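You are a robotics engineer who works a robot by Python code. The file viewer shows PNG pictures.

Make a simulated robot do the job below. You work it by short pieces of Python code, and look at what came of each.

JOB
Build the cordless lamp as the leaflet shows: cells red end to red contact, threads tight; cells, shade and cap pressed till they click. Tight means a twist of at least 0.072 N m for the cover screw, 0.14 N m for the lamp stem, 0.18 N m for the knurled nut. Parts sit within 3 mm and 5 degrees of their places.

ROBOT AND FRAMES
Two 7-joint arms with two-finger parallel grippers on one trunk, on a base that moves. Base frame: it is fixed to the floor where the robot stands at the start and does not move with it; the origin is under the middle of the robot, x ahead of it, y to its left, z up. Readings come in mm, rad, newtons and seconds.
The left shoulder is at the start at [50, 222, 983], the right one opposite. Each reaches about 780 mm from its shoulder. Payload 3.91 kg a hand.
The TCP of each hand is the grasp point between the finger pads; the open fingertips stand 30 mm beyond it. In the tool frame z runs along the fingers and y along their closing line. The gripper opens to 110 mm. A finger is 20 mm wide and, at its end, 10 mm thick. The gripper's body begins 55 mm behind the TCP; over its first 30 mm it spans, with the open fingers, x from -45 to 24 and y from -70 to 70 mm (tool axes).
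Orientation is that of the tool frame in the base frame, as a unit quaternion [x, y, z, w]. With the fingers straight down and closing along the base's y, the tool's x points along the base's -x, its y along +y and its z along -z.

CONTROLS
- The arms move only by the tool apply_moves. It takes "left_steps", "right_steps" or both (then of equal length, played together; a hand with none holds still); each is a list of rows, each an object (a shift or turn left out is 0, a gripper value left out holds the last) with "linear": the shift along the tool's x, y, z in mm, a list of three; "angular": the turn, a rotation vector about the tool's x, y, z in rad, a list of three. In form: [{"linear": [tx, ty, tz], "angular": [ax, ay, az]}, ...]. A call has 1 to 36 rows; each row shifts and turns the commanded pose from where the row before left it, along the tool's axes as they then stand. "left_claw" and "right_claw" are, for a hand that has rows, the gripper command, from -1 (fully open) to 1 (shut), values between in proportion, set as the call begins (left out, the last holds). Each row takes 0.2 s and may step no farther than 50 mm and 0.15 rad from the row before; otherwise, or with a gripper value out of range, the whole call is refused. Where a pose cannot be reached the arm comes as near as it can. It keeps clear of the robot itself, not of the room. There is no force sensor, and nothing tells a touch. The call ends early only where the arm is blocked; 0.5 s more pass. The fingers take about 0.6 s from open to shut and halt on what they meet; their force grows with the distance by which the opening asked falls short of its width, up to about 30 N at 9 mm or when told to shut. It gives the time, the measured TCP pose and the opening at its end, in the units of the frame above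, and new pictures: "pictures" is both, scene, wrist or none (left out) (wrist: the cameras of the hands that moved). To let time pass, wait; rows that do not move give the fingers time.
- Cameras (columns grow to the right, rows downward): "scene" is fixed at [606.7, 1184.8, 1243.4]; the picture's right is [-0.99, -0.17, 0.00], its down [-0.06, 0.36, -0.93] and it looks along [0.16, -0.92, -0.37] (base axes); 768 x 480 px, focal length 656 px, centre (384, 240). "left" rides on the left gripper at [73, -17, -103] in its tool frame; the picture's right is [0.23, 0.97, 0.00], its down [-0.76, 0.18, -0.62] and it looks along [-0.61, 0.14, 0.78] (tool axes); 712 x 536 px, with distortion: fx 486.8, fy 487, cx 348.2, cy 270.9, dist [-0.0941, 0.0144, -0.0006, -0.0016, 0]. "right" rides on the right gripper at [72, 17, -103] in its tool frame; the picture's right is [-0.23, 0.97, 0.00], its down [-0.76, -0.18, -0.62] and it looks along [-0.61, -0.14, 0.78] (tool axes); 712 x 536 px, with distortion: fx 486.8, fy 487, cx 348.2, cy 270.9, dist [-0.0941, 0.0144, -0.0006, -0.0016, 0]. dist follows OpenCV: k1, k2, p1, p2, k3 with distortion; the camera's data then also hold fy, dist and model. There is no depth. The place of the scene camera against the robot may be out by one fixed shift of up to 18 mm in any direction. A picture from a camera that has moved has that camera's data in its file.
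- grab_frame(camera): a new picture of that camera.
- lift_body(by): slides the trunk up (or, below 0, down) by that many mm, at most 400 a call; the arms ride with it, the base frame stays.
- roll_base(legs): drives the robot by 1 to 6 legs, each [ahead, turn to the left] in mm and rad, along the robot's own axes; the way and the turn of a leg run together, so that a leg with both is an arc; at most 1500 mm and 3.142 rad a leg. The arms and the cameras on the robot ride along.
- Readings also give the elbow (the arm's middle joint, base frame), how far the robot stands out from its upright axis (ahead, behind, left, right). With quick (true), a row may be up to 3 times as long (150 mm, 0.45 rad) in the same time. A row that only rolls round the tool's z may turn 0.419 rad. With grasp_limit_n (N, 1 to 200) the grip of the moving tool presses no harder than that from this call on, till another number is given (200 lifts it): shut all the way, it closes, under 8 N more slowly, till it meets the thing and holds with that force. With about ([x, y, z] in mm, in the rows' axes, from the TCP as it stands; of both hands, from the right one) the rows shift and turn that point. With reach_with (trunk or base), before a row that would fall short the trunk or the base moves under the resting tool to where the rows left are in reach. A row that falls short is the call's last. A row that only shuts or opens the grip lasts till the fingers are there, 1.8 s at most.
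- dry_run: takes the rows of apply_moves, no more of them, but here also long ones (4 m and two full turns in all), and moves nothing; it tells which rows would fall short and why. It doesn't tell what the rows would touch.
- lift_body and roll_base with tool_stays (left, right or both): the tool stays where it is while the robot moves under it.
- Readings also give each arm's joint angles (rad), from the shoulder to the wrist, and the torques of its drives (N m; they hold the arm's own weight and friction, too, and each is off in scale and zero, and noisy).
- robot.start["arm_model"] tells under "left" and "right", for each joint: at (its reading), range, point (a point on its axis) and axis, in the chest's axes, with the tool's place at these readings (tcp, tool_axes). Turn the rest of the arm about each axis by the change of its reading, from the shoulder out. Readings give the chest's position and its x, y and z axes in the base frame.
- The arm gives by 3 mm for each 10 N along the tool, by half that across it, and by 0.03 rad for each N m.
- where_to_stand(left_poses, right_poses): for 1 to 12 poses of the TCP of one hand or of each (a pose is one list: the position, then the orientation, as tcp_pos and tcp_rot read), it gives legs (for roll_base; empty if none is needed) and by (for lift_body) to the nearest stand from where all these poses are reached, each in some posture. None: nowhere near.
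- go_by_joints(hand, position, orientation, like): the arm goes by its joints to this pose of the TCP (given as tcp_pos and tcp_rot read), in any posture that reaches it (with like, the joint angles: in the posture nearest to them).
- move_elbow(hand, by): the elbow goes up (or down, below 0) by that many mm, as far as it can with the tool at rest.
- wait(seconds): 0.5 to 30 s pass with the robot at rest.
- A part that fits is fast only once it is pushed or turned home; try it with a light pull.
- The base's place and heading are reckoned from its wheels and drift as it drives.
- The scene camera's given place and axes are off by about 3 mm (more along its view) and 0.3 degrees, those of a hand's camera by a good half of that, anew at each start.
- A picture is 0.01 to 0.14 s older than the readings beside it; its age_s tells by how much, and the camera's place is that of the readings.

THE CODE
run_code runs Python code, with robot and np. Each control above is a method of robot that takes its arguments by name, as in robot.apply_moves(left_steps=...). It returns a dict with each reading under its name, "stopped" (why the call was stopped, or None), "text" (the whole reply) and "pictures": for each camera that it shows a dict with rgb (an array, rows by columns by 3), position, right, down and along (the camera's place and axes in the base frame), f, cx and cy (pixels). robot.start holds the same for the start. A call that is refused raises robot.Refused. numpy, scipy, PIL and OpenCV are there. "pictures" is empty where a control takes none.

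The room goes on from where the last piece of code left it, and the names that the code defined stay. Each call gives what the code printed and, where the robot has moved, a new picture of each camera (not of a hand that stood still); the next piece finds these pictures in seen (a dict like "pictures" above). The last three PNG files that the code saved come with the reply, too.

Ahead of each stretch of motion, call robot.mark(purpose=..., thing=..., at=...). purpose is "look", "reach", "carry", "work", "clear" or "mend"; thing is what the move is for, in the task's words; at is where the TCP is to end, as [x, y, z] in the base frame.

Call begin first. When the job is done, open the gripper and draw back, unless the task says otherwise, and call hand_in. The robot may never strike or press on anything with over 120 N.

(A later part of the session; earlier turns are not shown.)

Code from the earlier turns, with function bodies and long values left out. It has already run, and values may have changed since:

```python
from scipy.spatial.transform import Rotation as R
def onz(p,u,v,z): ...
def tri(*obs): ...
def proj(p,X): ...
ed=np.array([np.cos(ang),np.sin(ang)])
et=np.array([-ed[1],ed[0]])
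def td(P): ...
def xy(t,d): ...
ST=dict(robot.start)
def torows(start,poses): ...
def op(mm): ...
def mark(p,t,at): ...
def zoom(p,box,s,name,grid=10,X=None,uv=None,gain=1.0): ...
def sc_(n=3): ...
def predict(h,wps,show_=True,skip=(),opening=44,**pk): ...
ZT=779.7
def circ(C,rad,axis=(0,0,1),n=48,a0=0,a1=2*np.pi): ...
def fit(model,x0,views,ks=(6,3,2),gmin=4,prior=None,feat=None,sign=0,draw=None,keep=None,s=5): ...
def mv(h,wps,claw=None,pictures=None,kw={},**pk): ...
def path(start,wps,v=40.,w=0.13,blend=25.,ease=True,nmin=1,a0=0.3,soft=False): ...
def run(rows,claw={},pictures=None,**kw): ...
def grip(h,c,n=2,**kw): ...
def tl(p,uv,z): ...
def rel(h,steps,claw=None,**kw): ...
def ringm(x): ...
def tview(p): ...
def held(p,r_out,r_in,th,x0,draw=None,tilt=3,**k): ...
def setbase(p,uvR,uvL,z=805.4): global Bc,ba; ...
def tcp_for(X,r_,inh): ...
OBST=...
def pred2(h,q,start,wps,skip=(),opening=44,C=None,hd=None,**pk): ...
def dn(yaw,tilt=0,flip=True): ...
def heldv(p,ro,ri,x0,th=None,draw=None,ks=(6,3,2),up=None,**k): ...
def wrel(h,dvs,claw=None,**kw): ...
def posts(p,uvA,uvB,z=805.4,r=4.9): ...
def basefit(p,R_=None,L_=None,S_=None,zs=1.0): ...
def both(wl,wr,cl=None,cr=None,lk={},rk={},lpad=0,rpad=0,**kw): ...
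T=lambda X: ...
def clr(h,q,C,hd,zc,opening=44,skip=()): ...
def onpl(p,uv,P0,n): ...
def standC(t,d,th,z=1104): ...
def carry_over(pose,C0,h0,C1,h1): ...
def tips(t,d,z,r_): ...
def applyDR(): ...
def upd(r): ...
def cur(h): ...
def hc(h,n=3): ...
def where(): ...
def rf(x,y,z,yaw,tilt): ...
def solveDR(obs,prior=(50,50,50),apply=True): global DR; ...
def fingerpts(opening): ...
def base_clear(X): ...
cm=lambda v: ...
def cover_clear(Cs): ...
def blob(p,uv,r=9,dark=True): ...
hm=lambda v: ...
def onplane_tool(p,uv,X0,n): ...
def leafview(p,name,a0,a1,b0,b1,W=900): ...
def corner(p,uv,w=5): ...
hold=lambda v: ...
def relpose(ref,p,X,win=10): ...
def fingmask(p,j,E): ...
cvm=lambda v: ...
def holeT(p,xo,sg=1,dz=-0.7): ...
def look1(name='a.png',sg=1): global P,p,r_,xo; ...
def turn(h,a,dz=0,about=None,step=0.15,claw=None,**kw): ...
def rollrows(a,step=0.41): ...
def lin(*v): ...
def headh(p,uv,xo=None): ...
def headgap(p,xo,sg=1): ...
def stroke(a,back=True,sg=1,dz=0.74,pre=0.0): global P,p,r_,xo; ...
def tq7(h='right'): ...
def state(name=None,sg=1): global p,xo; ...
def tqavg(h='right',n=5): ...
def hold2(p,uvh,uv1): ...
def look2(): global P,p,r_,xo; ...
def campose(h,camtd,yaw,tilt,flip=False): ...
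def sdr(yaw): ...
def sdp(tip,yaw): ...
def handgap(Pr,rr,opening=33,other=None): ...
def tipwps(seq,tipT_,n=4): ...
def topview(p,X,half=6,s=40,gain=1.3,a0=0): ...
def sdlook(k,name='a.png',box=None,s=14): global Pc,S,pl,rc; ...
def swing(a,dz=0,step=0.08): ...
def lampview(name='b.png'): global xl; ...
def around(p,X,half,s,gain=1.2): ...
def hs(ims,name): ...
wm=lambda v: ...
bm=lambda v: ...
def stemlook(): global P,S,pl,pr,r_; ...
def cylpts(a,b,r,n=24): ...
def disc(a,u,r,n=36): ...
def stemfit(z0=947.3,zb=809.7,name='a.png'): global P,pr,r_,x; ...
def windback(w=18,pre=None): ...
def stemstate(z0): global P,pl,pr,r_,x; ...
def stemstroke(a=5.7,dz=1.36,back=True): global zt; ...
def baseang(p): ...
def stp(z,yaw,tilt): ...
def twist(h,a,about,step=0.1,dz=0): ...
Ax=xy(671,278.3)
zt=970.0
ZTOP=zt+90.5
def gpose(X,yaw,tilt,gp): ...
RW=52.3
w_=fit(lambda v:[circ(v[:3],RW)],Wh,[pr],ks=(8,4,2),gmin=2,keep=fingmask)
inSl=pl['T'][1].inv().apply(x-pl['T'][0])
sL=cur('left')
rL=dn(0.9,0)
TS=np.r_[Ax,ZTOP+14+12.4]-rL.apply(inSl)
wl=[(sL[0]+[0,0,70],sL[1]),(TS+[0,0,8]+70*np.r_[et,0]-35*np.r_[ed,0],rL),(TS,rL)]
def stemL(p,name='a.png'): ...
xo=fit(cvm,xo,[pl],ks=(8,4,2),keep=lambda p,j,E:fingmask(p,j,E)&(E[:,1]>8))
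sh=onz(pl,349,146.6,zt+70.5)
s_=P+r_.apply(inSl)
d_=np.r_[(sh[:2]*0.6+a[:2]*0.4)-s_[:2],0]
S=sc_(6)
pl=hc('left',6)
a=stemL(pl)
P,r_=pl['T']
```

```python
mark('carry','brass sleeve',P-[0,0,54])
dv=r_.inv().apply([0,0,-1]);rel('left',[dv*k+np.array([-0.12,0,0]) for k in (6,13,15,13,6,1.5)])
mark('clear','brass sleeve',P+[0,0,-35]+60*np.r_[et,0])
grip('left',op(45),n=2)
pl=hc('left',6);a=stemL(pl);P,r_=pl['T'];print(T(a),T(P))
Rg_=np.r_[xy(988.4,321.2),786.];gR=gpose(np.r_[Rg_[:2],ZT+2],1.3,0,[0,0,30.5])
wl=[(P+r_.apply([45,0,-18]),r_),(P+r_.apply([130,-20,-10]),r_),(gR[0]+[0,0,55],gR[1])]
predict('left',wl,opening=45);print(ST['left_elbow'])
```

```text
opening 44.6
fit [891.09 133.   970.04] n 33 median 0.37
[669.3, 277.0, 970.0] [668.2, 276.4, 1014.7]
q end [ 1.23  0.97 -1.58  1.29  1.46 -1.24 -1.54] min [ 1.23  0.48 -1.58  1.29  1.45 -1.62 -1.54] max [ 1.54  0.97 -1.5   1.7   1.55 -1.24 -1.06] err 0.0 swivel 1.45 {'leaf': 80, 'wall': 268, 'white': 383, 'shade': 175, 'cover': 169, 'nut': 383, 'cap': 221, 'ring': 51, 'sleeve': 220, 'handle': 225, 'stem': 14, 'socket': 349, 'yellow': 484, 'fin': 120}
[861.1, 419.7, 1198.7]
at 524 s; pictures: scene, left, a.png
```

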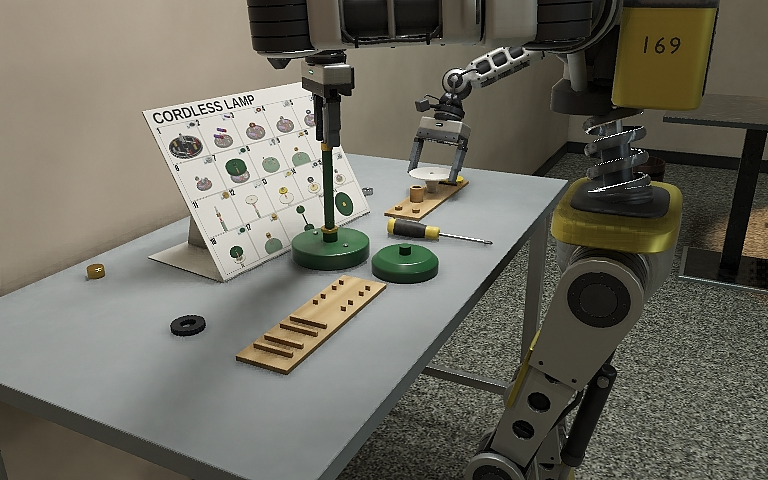

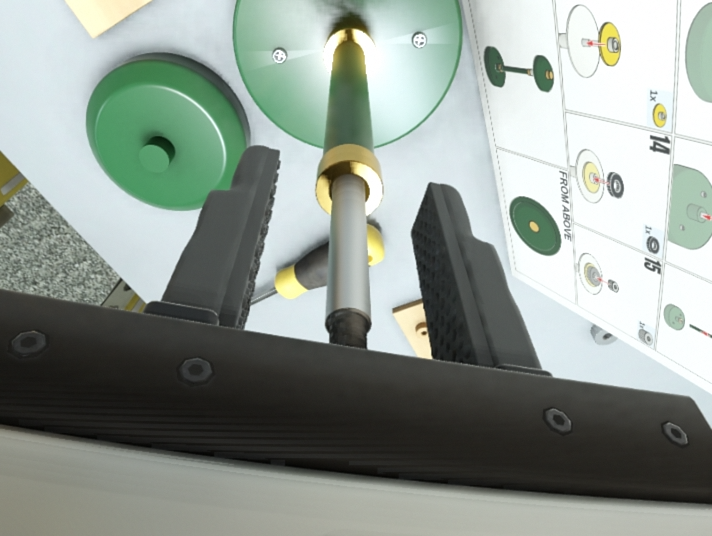

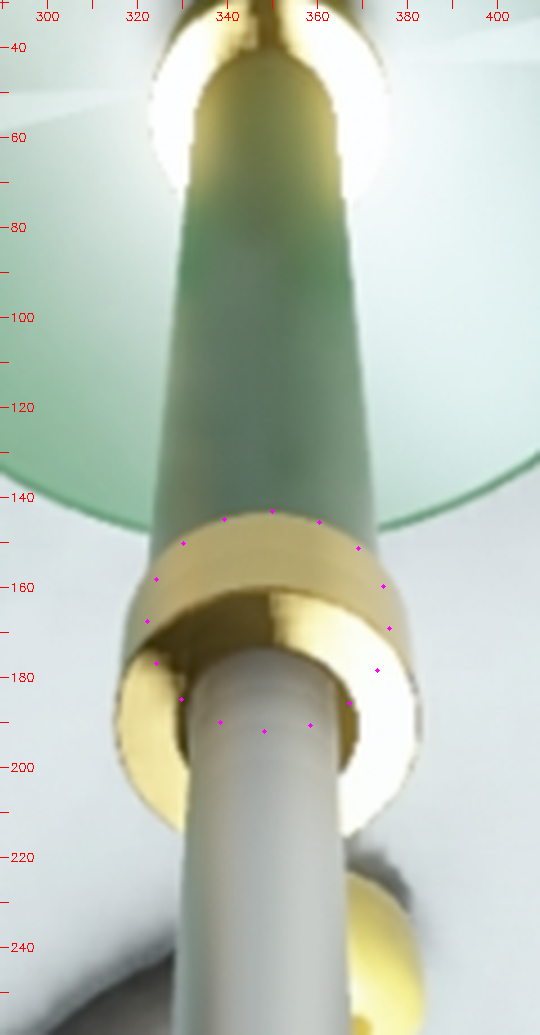

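```python
pr=hc('right',6);PR,rR=pr['T'];w_=fit(lambda v:[circ(v[:3],RW)],w_,[pr],ks=(4,2),gmin=2,keep=fingmask,prior=[5,5,0.5]);inWh=rR.inv().apply(w_-PR);upW=rR.inv().apply([0,0,1]);print(T(w_),inWh,upW);pWh0=pr
Ax=xy(670.2,277.6);rT=R.from_euler('z',-0.15)*rR;TW=np.r_[Ax,ZTOP+10+45]-rT.apply(inWh)
wr=[(PR+[0,0,75],rR),(TW+[0,0,12]-130*np.r_[et,0],rT),(TW,rT)]
predict('right',wr,opening=102,skip=('white',))
pth=path((PR,rR),wr,blend=25,soft=True,v=36);print([T(a+b.apply(inWh)-[0,0,45]) for a,b in pth])
mark('carry','white diffuser',TW)
both(wl,wr,op(66),1,lk=dict(blend=15),rk=dict(blend=25,soft=True,v=36))
pr=hc('right',8);pl=hc('left',8);S=sc_(8);PR,rR=pr['T'];print(ST['right_opening'])
zoom(pr,(320,175,390,245),13,'a.png',gain=1.0);zoom(S,(285,40,375,160),8,'b.png',gain=1.3)
u,v=proj(pl,Rg_)[0].astype(int);zoom(pl,(u-90,v-80,u+90,v+80),5,'c.png',gain=1.8,X=circ(Rg_,24,n=16))
```

```text
fit [ 747.48 -250.83  832.57] n 319 median 0.14
[260.0, 256.1, 832.6] [-0.15 -0.1  18.98] [ 0.43 -0.   -0.9 ]
q end [ 1.58  0.28 -1.29  1.7  -1.64  1.42  0.26] min [ 0.9   0.28 -1.36  1.66 -1.64  0.93 -1.18] max [ 1.58  1.39 -1.18  2.05 -1.33  1.47  0.26] err 0.0 swivel 1.76 {'leaf': 108, 'wall': 327, 'shade': 264, 'cover': 269, 'nut': 89, 'cap': 463, 'ring': 423, 'sleeve': 503, 'handle': 204, 'stem': 67, 'socket': 70, 'yellow': 75, 'fin': 217}
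[[260.0, 256.1, 789.0], [260.0, 256.1, 792.5], [260.0, 256.1, 799.3], [260.0, 256.1, 813.0], [260.0, 256.1, 837.4], [271.4, 257.0, 870.0], [298.2, 259.0, 892.6], [325.9, 261.2, 914.2], [353.5, 263.3, 935.9], [381.1, 265.4, 957.6], [408.8, 267.5, 979.3], [436.4, 269.6, 1001.0], [464.0, 271.8, 1022.7], [491.6, 273.9, 1044.3], [519.2, 276.0, 1066.0], [551.0, 277.5, 1079.9], [586.1, 277.6, 1078.3], [621.1, 277.6, 1075.0], [649.2, 277.6, 1072.4], [664.9, 277.6, 1071.0], [670.2, 277.6, 1070.5]]
rows 13 21
101.4
at 529 s; pictures: scene, right, left, a.png, b.png, c.png
```

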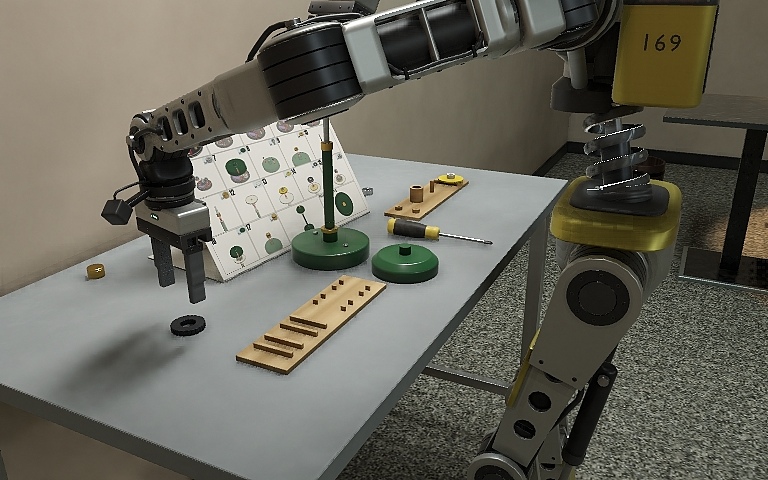

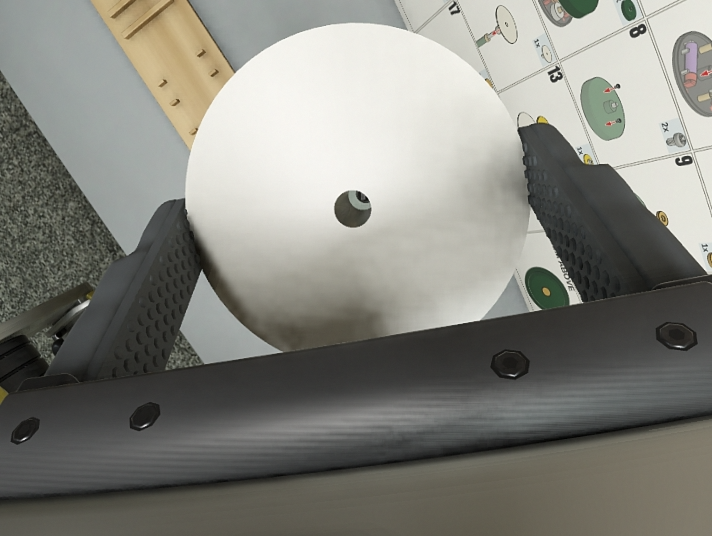

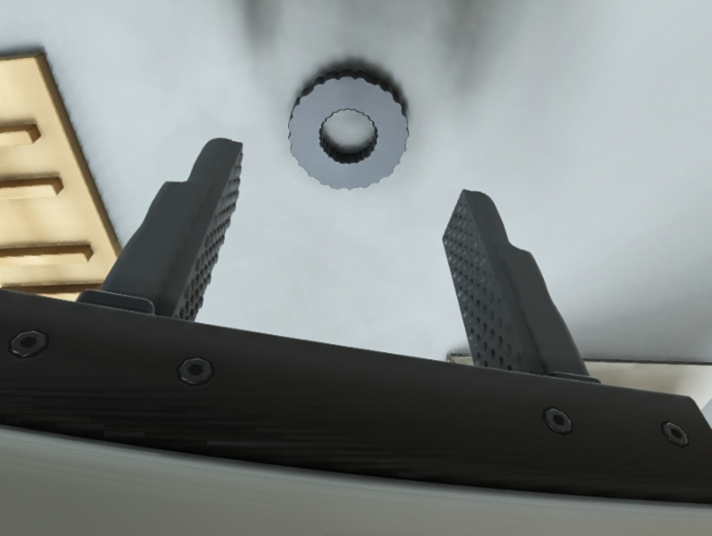

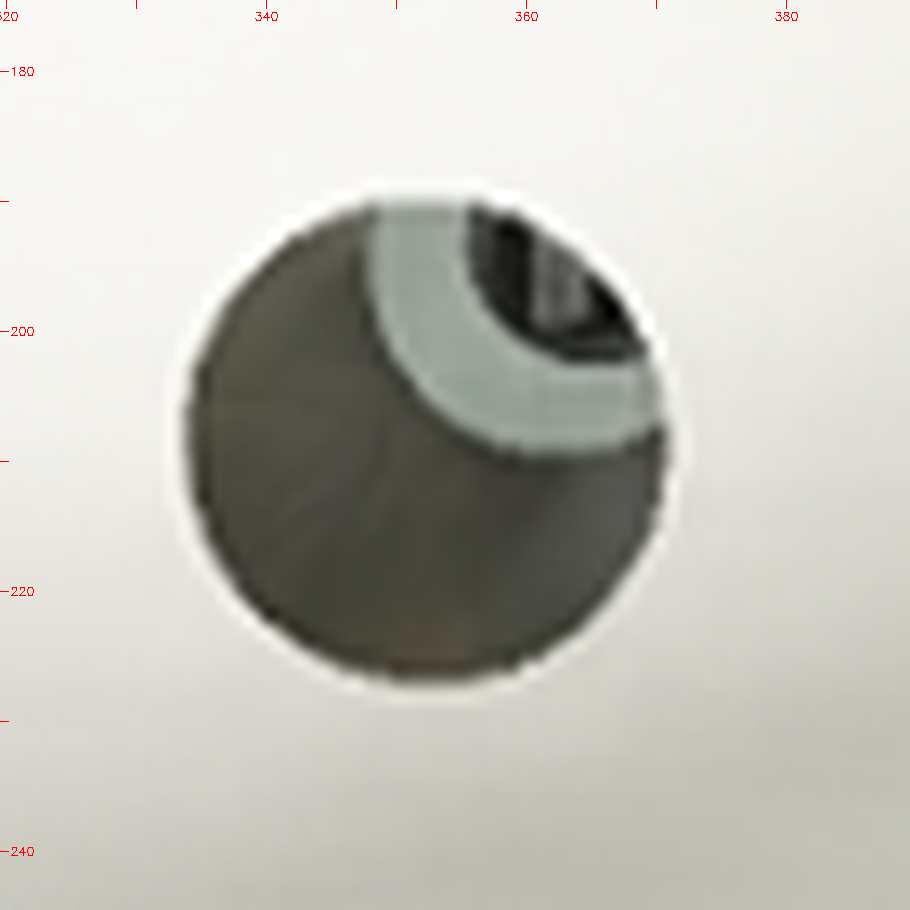

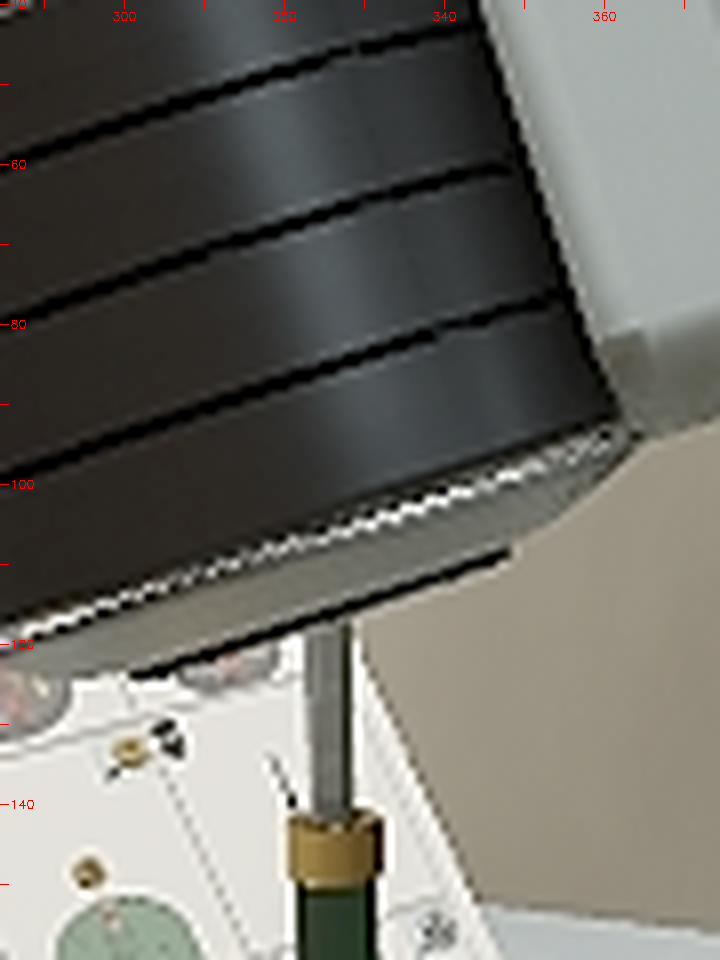

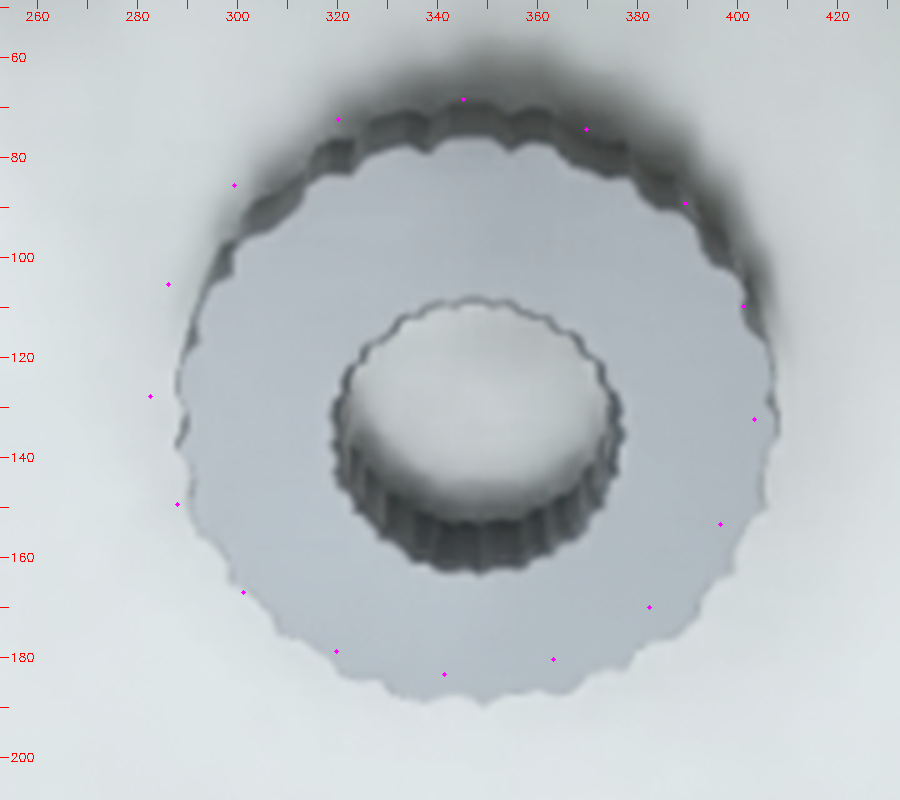

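```python
def whfit(p,x0):
    def m(v):
        u=np.array([v[3],v[4],1.]);u/=np.linalg.norm(u);return [disc(v[:3],u,RW,48),disc(v[:3],u,5.5,24)]
    return fit(m,np.r_[x0,0,0],[p],ks=(8,4,2),gmin=2,keep=lambda p,j,E:fingmask(p,j,E) if j==0 else np.ones(len(E),bool),prior=[10,10,10,0.5,0.5])
v0=whfit(pWh0,pWh0['T'][0]+pWh0['T'][1].apply(inWh));v=whfit(pr,PR+rR.apply(inWh));print(v0[3:],v[3:],rR.inv().apply(v[:3]-PR),T(v[:3]))
for H_ in (42,45,48):
    b_=onz(pr,361.8,195.6,v[2]-H_);print(H_,'bottom',T(b_),'lean',(v[:2]-b_[:2])/H_,proj(pr,v[:3]-[0,0,H_])[0])
print('rod',T(onz(pr,364.9,193,ZTOP-1)),np.linalg.norm(pr['position']-v[:3]))
zoom(pr,(335,180,385,225),20,'a.png',gain=1.5,X=np.vstack([circ(b_*0+onz(pr,361.8,195.6,v[2]-45),5.5,n=24),circ(onz(pr,364.9,193,ZTOP-1),4,n=24)]))
```

```text
fit [ 747.48 -250.84  832.57    0.     -0.  ] n 379 median 0.16
fit [ 890.68  134.31 1112.07   -0.01   -0.01] n 378 median 0.13
[ 0. -0.] [-0.01 -0.01] [-1.31 -0.09 21.31] [670.4, 276.2, 1112.1]
42 bottom [670.8, 276.5, 1070.1] lean [-0.01 -0.01] [361.83 196.73]
45 bottom [670.7, 276.2, 1067.1] lean [ 0.   -0.01] [362.36 196.07]
48 bottom [670.6, 275.9, 1064.1] lean [ 0.01 -0.01] [362.88 195.44]
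rod [670.7, 277.0, 1059.5] 146.45547999366138
at 529 s; pictures: a.png
```

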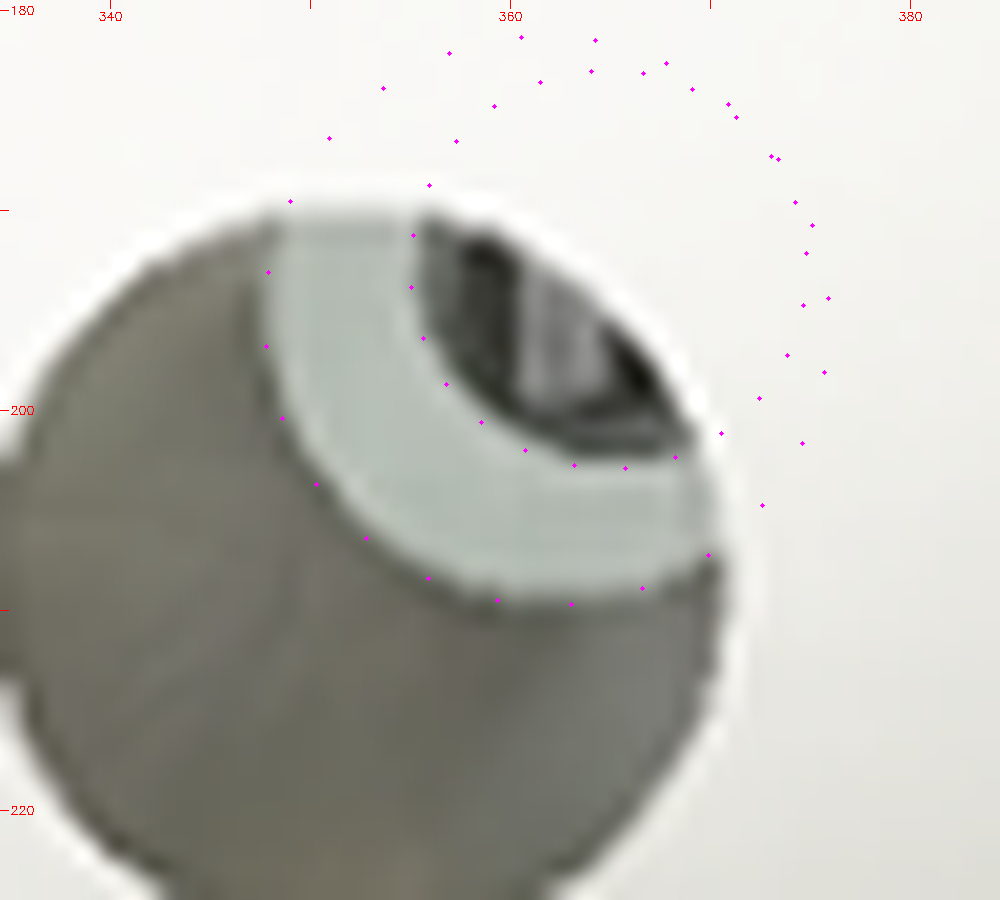

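```python
inWh=rR.inv().apply(v[:3]-PR);d_=np.r_[0.9*ed,0]
mark('carry','white diffuser',PR+d_-[0,0,85])
wrel('right',[d_-[0,0,2],[0,0,-4],[0,0,-6],[0,0,-7],[0,0,-7],[0,0,-6],[0,0,-3]])
pr=hc('right',6);PR,rR=pr['T'];v=whfit(pr,PR+rR.apply(inWh));print(v[3:],rR.inv().apply(v[:3]-PR),T(v[:3]),ST['right_opening'],ST['right_joint torques'])
zoom(pr,(320,175,390,245),10,'a.png',gain=1.3)
```

```text
fit [ 892.32  135.12 1077.15   -0.01   -0.01] n 378 median 0.14
[-0.01 -0.01] [-1.3  -0.08 21.29] [671.7, 277.6, 1077.1] 101.4 [12.99, 0.02, 6.2, -0.32, -0.13, -0.49, -0.01]
at 531 s; pictures: scene, right, a.png
```

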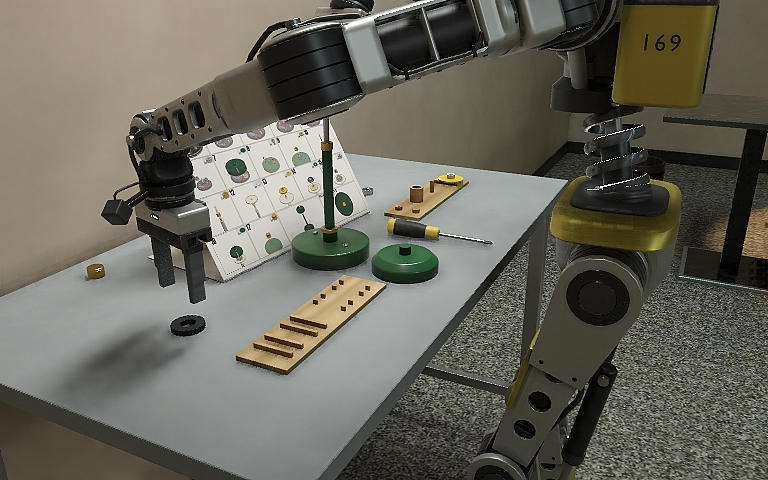

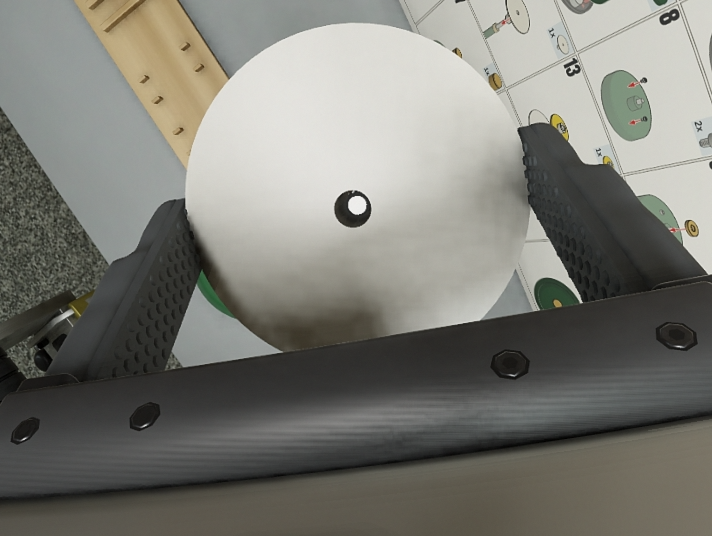

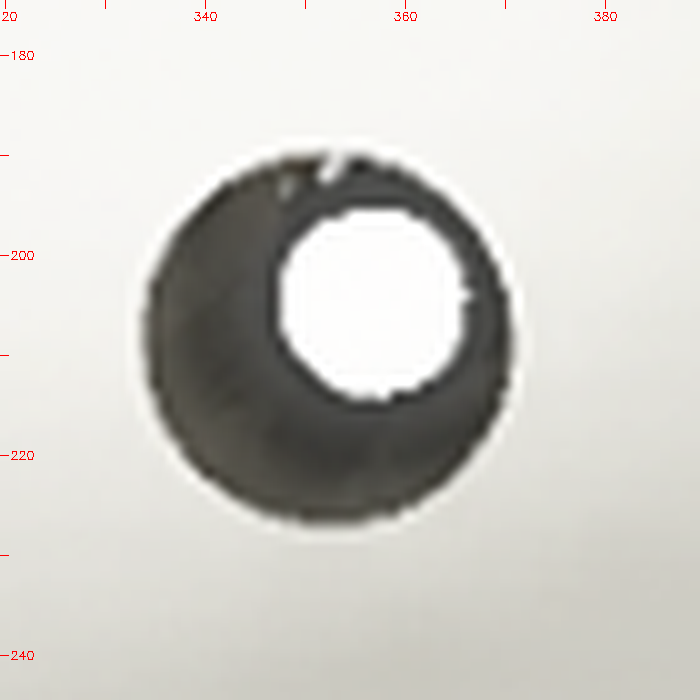

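```python
pl=hc('left',8)
x=fit(lambda v:[np.vstack([circ([v[0],v[1],ZT],v[2]),circ([v[0],v[1],v[3]],v[2])]),circ([v[0],v[1],v[3]],v[4])],[*onz(pl,348,135.5,788)[:2],23.3,788,11.3],[pl],ks=(4,3),gmin=2,keep=lambda p,j,E:np.ones(len(E),bool));print(T(np.r_[x[:2],x[3]]),x[2],x[4]);RG=x.copy()
Rg_=np.r_[x[:2],x[3]];gR=gpose(np.r_[Rg_[:2],ZT+2.0],1.3,0,[0,0,30.5])
mark('carry','white diffuser',PR-[0,0,49])
both([gR],[(PR+np.r_[-0.5*et,-47.5],rR)],op(62),1,lk=dict(v=22),rk=dict(v=12))
pr=hc('right',6);PR,rR=pr['T'];v=whfit(pr,PR+rR.apply(inWh));print(v[3:],rR.inv().apply(v[:3]-PR),T(v[:3]),ST['right_opening'],ST['right_joint torques'])
pl=hc('left',6);S=sc_(8);zoom(S,(285,90,375,170),10,'b.png',gain=1.3)
x=fit(lambda v:[np.vstack([circ(v-[0,0,RG[3]-ZT],RG[2]),circ(v,RG[2])]),circ(v,RG[4])],Rg_,[pl],ks=(6,4,3),gmin=2,keep=fingmask,prior=[5,5,1]);print(T(x),pl['T'][1].inv().apply(x-pl['T'][0]))
```

```text
fit [1030.95  422.23   23.1   790.95   11.1 ] n 264 median 0.79
[987.3, 323.0, 791.0] 23.09572605697563 11.100945969253127
rows 6 7
fit [ 890.59  133.73 1031.07   -0.     -0.01] n 357 median 0.14
[-0.   -0.01] [-1.29  0.04 21.41] [669.9, 276.3, 1031.1] 101.4 [11.29, 0.02, 5.16, 0.49, 0.26, -0.07, -0.03]
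fit [1030.13  423.21  789.45] n 336 median 0.92
[988.0, 321.9, 789.5] [-0.41  0.79 21.71]
at 533 s; pictures: scene, right, left, b.png
```

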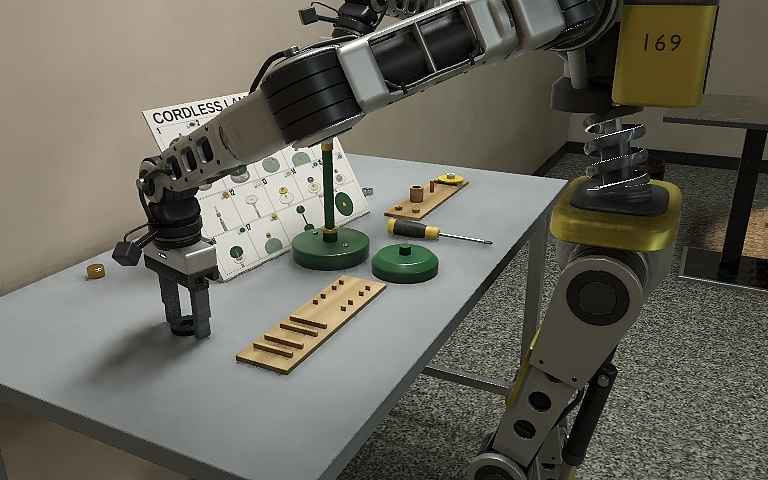

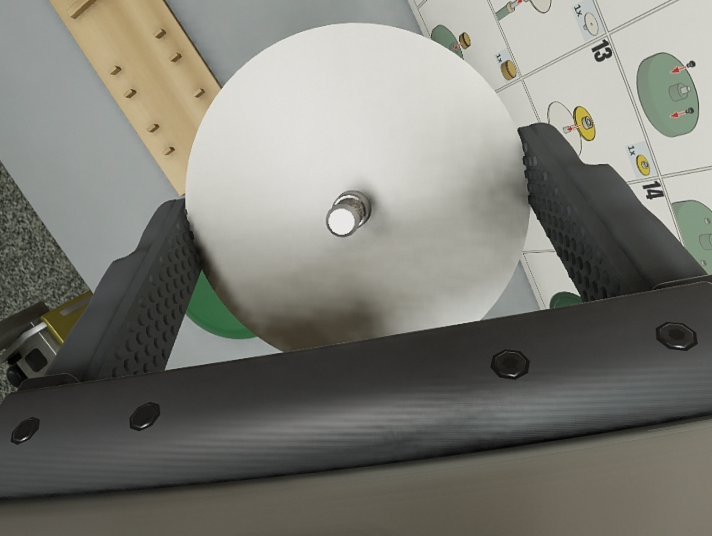

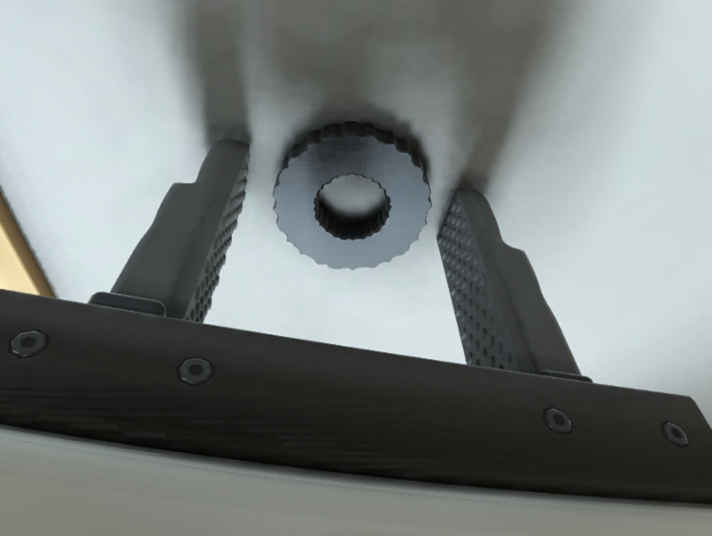

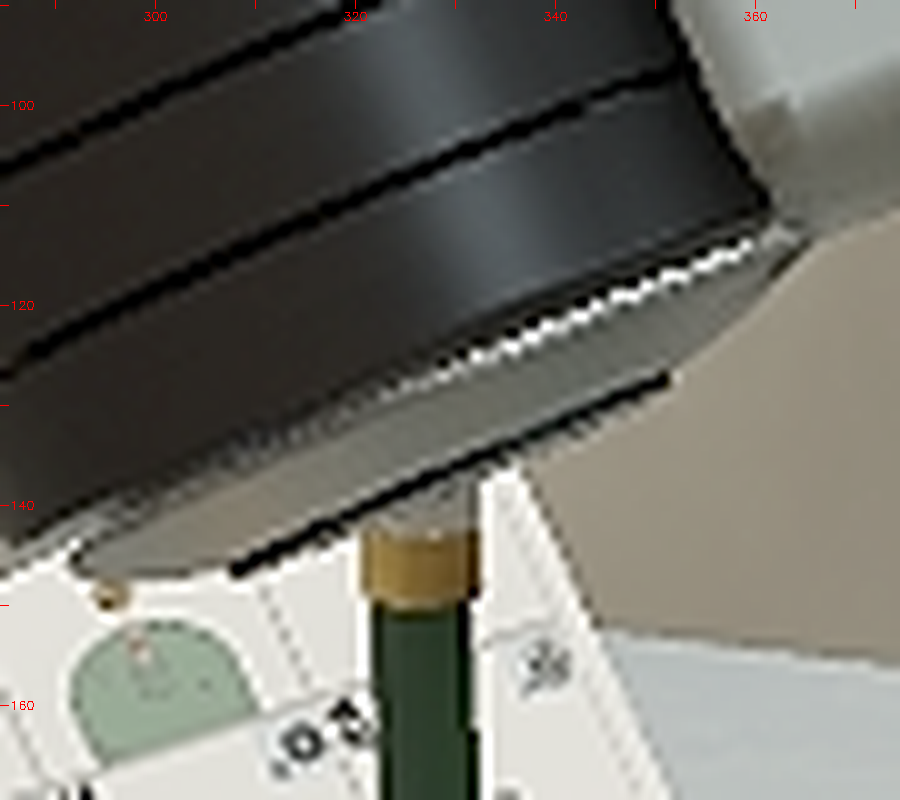

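```python
mark('clear','white diffuser',PR+[0,0,40])
run({'left':[{}]*2,'right':[{}]*2},{'left':1,'right':-1});print(ST['left_opening'],ST['right_opening'])
pr=hc('right',6);PR,rR=pr['T'];v=whfit(pr,v[:3]);print(v[3:],rR.inv().apply(v[:3]-PR),T(v[:3]));ZW=v[2]
tp_=fit(lambda v:[circ(v[:3],3.1)],onz(pr,341.5,221,ZTOP),[pr],ks=(3,2),prior=[5,5,0.3]);print(T(tp_))
pl=hc('left',6);x=fit(lambda v:[np.vstack([circ(v-[0,0,9.8],RG[2]),circ(v,RG[2])]),circ(v,RG[4])],x,[pl],ks=(6,4,3),gmin=2,keep=fingmask,prior=[5,5,0.5]);inRg=pl['T'][1].inv().apply(x-pl['T'][0]);print(T(x),inRg)
zoom(pl,(255,110,450,285),5,'a.png',gain=1.7,X=np.vstack([circ(x,RG[2],n=24),circ(x,RG[4],n=16)]))
S=sc_(10);zoom(S,(425,165,475,200),18,'b.png',gain=1.2)
OBST.pop('white',None);OBST['peg']=(260.5,254.5,6,815);OBST['disc']=(670,277,53,1032)
Ye=np.r_[xy(173.8,242.4),800.];qR0=np.array(ST['right_joint angles'])
for y1,tl_ in ((1.3,0.45),(1.3,0.0),(0,0.45)):
    g=gpose(Ye,y1,tl_,[0,0,24]);wr=[(PR+[0,0,45],rR),(PR+[0,0,50]-110*np.r_[et,0],rR),(g[0]+[0,0,65],g[1]),g]
    print(pred2('right',qR0,(PR,rR),wr,opening=80,skip=('disc','yellow')))
```

```text
46.1 109.8
fit [ 892.07  134.14 1030.68    0.01   -0.  ] n 403 median 0.12
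[ 0.01 -0.  ] [ 0.37  0.92 20.96] [670.7, 277.6, 1030.7]
fit [ 891.62  134.21 1060.51] n 44 median 0.15
[670.6, 277.2, 1060.5]
fit [1029.58  424.52  790.6 ] n 276 median 0.74
[989.1, 321.0, 790.6] [ 0.59 -0.3  20.45]
(array([ 0.81,  1.33, -1.41,  1.38, -1.08,  0.88, -1.56]), {'leaf': 110, 'wall': 339, 'shade': 214, 'cover': 228, 'nut': 148, 'cap': 427, 'ring': 378, 'sleeve': 472, 'handle': 191, 'stem': 39, 'socket': 113, 'peg': 79, 'fin': 193}, 0.001254489791021117, array([1.48, 0.7 , 1.16, 0.43, 1.09, 0.62, 1.45]))
(array([ 0.99,  1.26, -1.53,  1.59, -1.78,  1.06, -0.89]), {'leaf': 109, 'wall': 339, 'shade': 214, 'cover': 228, 'nut': 145, 'cap': 427, 'ring': 378, 'sleeve': 472, 'handle': 189, 'stem': 39, 'socket': 110, 'peg': 81, 'fin': 193}, np.float64(0.0007471055045664362), array([1.48, 0.7 , 1.04, 0.46, 1.09, 0.61, 2.11]))
(array([ 0.82,  1.46, -1.58,  1.86, -2.38,  0.54,  0.91]), {'leaf': 120, 'wall': 339, 'shade': 214, 'cover': 228, 'nut': 150, 'cap': 427, 'ring': 378, 'sleeve': 472, 'handle': 178, 'stem': 39, 'socket': 84, 'peg': 27, 'fin': 193}, np.float64(0.0009026438907649877), array([1.48, 0.7 , 0.99, 0.26, 0.48, 0.62, 2.09]))
at 534 s; pictures: scene, right, left, a.png, b.png
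```

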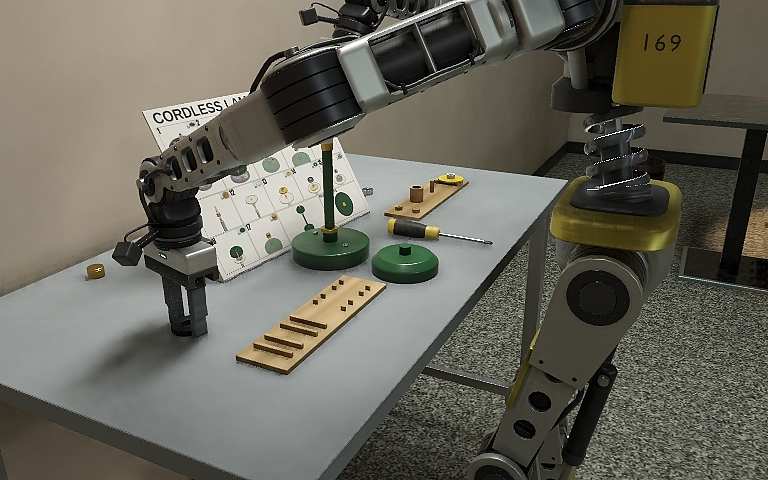

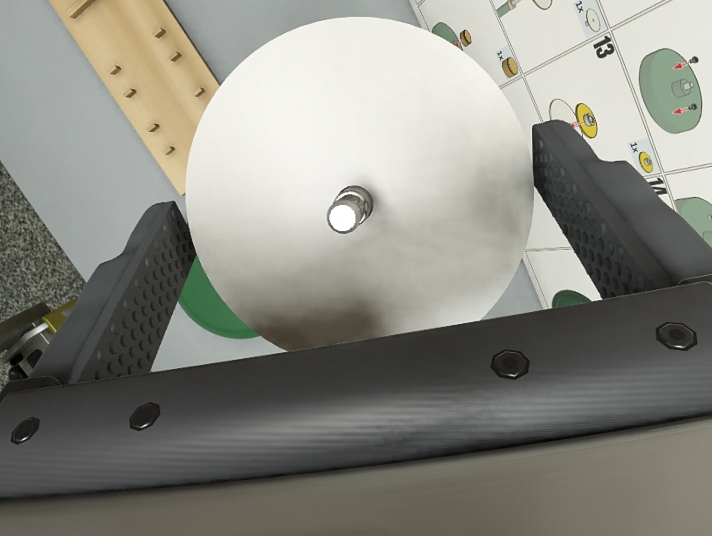

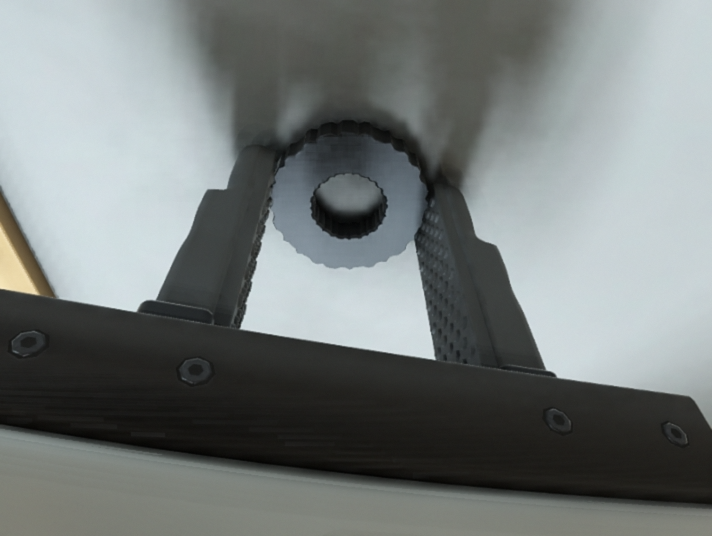

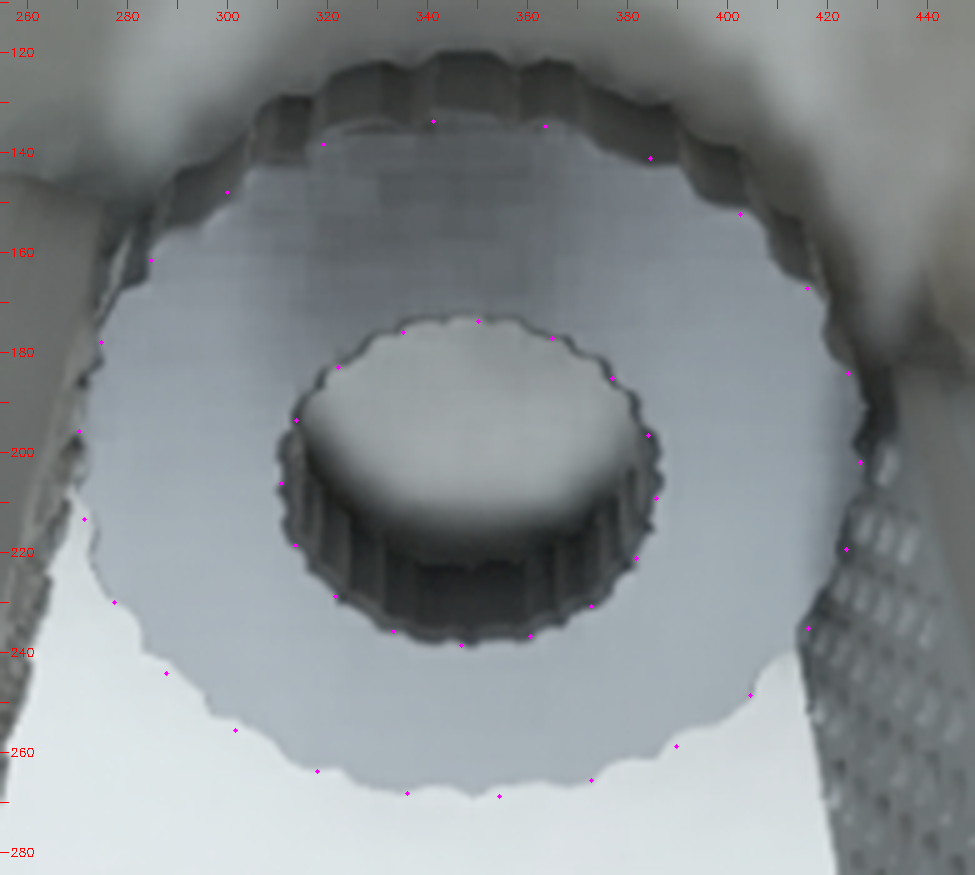

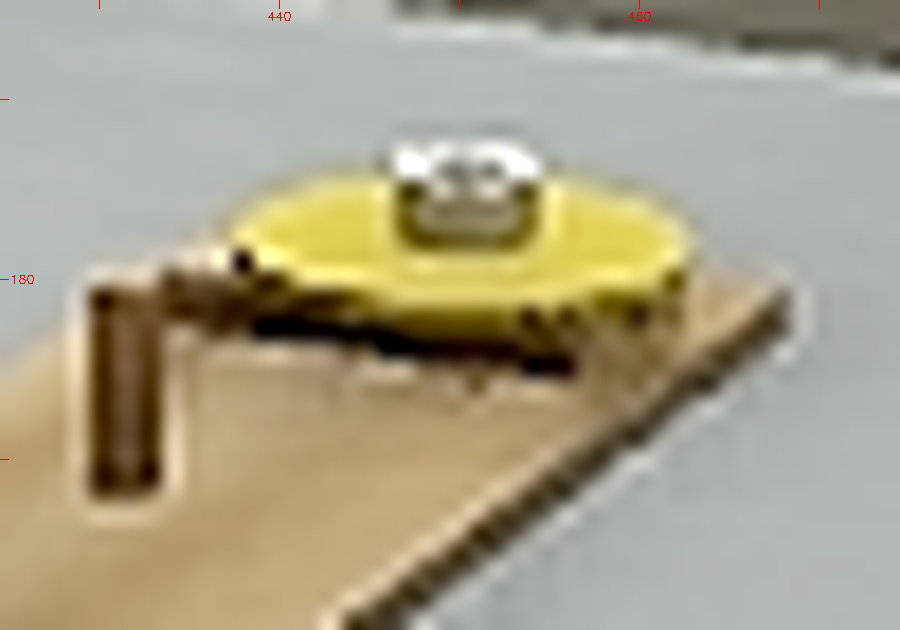

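```python
Ax=tp_[:2].copy();WD=v[:3].copy()
g=gpose(Ye,1.3,0,[0,0,27]);wr=[(PR+[0,0,45],rR),(PR+[0,0,52]-110*np.r_[et,0],rR),(g[0]+[0,0,55],g[1])]
mark('reach','yellow disc',wr[-1][0])
mv('right',wr[:1],v=20,ease=True,claw=-1) if False else None
s=cur('right');rows=torows(s,path(s,wr,blend=22,soft=True))
run({'right':rows[:5]},{'right':-1}) if False else None
run({'right':rows},{'right':-1})
pr=hc('right',8);PR,rR=pr['T'];u,v_=proj(pr,Ye)[0].astype(int);zoom(pr,(u-120,v_-110,u+120,v_+110),4,'a.png',gain=1.0,X=circ(Ye,30,n=24))
```

```text
at 538 s; pictures: scene, right, a.png
```

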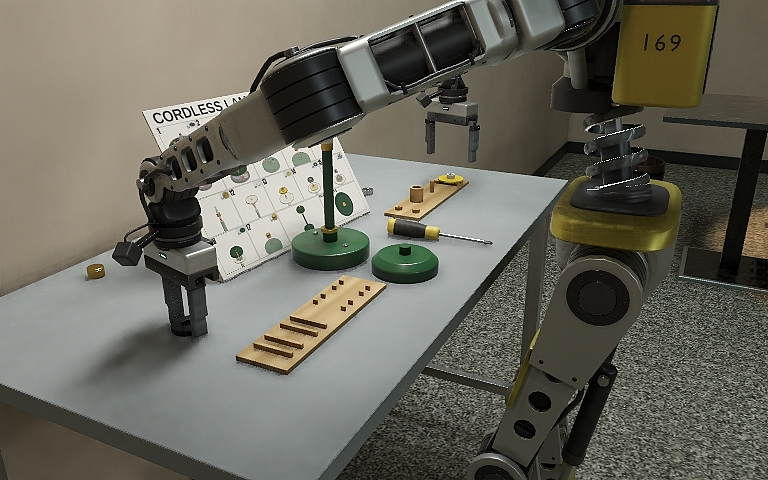

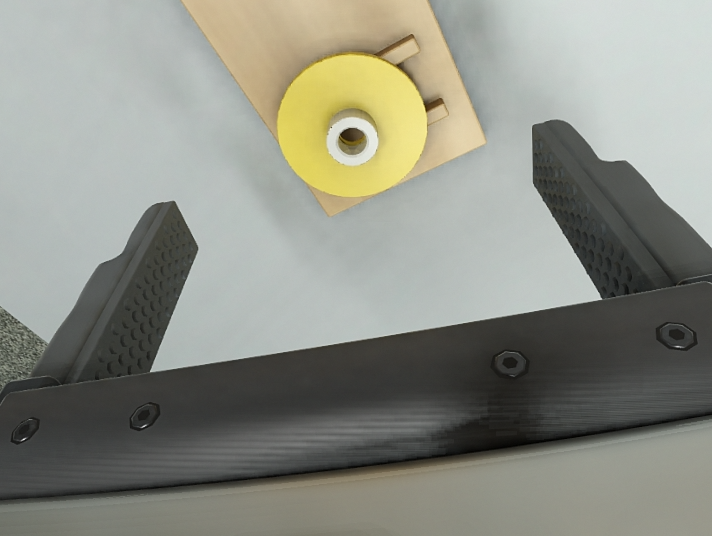

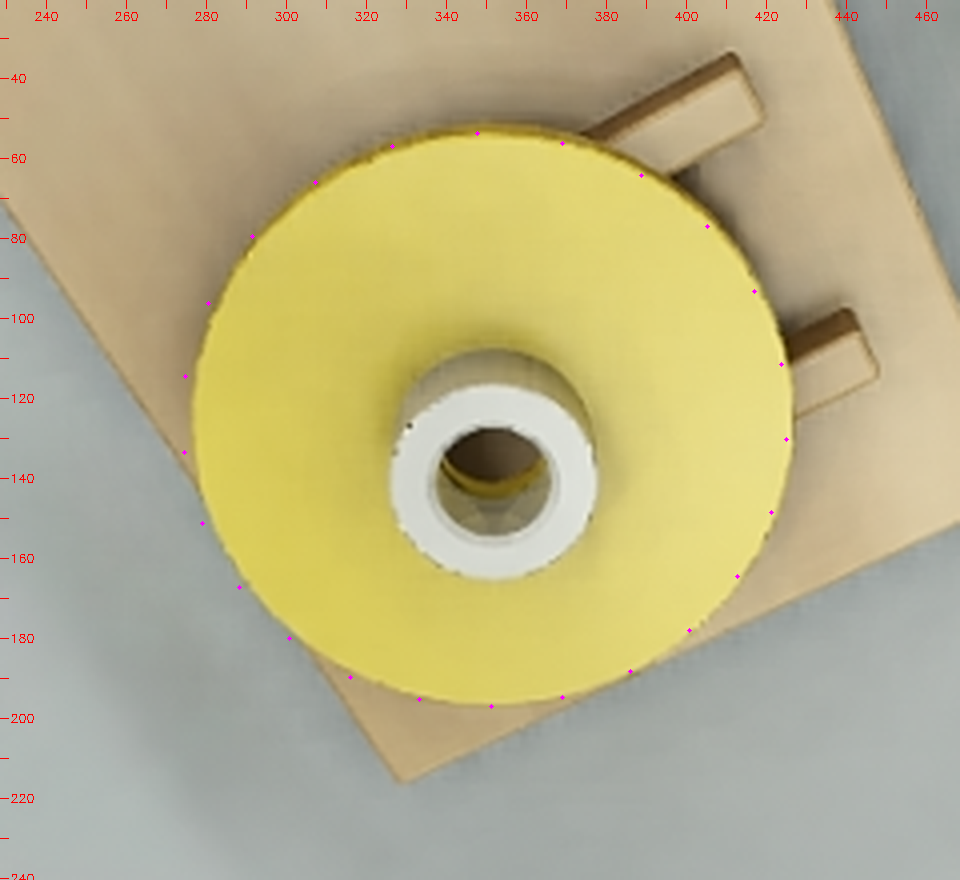

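```python
ym=lambda v:[np.vstack([circ([v[0],v[1],v[2]],v[4]),circ([v[0],v[1],v[2]-3],v[4])]),circ([v[0],v[1],v[3]],v[5])]
y=fit(ym,[*Ye[:2],799,809,30,9.8],[pr],ks=(6,3,2),gmin=2,prior=[5,5,0.7,5,3,3]);print(T(y[:3]),y[3:]);print(T(tri((pr,351.8,140.7),(S,450.5,173.8))[0]),T(tri((pr,351.8,125.5),(S,450.3,177.8))[0]))
YG=y.copy();g=gpose(np.r_[y[:2],y[2]+2.5],1.3,0,[0,0,30.5])
mark('reach','yellow disc',g[0])
mv('right',[g],v=22,claw=op(36))
pr=hc('right',8);PR,rR=pr['T']
ym2=lambda v:[np.vstack([circ(v-[0,0,YG[3]-YG[2]],YG[4]),circ(v-[0,0,YG[3]-YG[2]+3],YG[4])]),circ(v,YG[5])]
y=fit(ym2,np.r_[YG[:2],YG[3]],[pr],ks=(6,3,2),gmin=2,keep=fingmask);print(T(y),rR.inv().apply(y-PR))
```

```text
fit [ 708.47 -330.03  799.    807.98   29.79    9.98] n 315 median 0.29
[172.8, 242.8, 799.0] [807.98  29.79   9.98]
[173.4, 243.1, 808.9] [174.9, 243.5, 799.1]
fit [ 707.89 -330.08  806.56] n 266 median 0.42
[172.5, 242.3, 806.6] [ 0.32 -0.05 25.29]
at 539 s; pictures: scene, right
```

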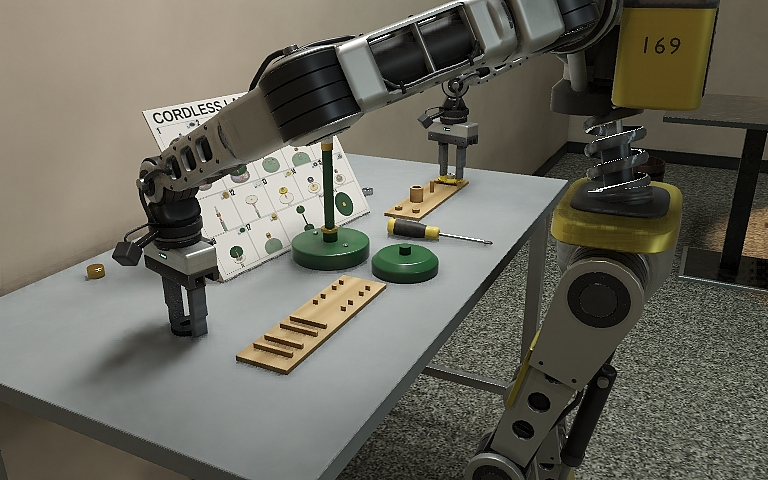

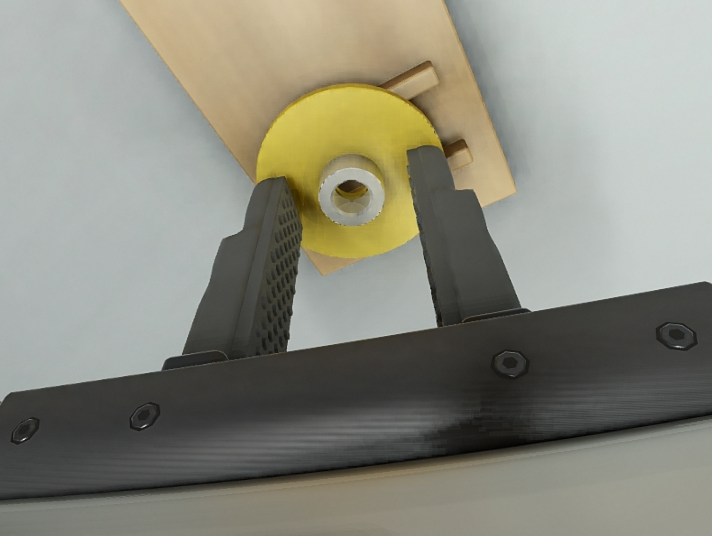

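```python
grip('right',1,n=2)
pr=hc('right',8);PR,rR=pr['T'];pYe0=pr
ym3=lambda v:[np.vstack([circ([v[0],v[1],v[2]-v[3]],v[5]),circ([v[0],v[1],v[2]-v[3]-v[4]],v[5])]),circ(v[:3],10.05),circ([v[0],v[1],v[2]-v[3]],v[5])]
y=fit(ym3,[*y,9.5,3,30],[pr],ks=(4,2),gmin=2,keep=lambda p,j,E:fingmask(p,j,E)&((E[:,1]<110) if j==2 else True),prior=[5,5,2,2,1,1]);inYe=rR.inv().apply(y[:3]-PR);print(T(y[:3]),y[3:],inYe)
zoom(pr,(245,70,455,275),4.5,'a.png',gain=1.2,X=np.vstack([a[::2] for a in ym3(y)[:2]]))
```

```text
opening 18.1
fit [ 708.04 -329.58  807.78   10.02    0.     30.05] n 292 median 0.22
[173.1, 242.3, 807.8] [10.02  0.   30.05] [ 0.79 -0.1  23.98]
at 540 s; pictures: scene, right, a.png
```

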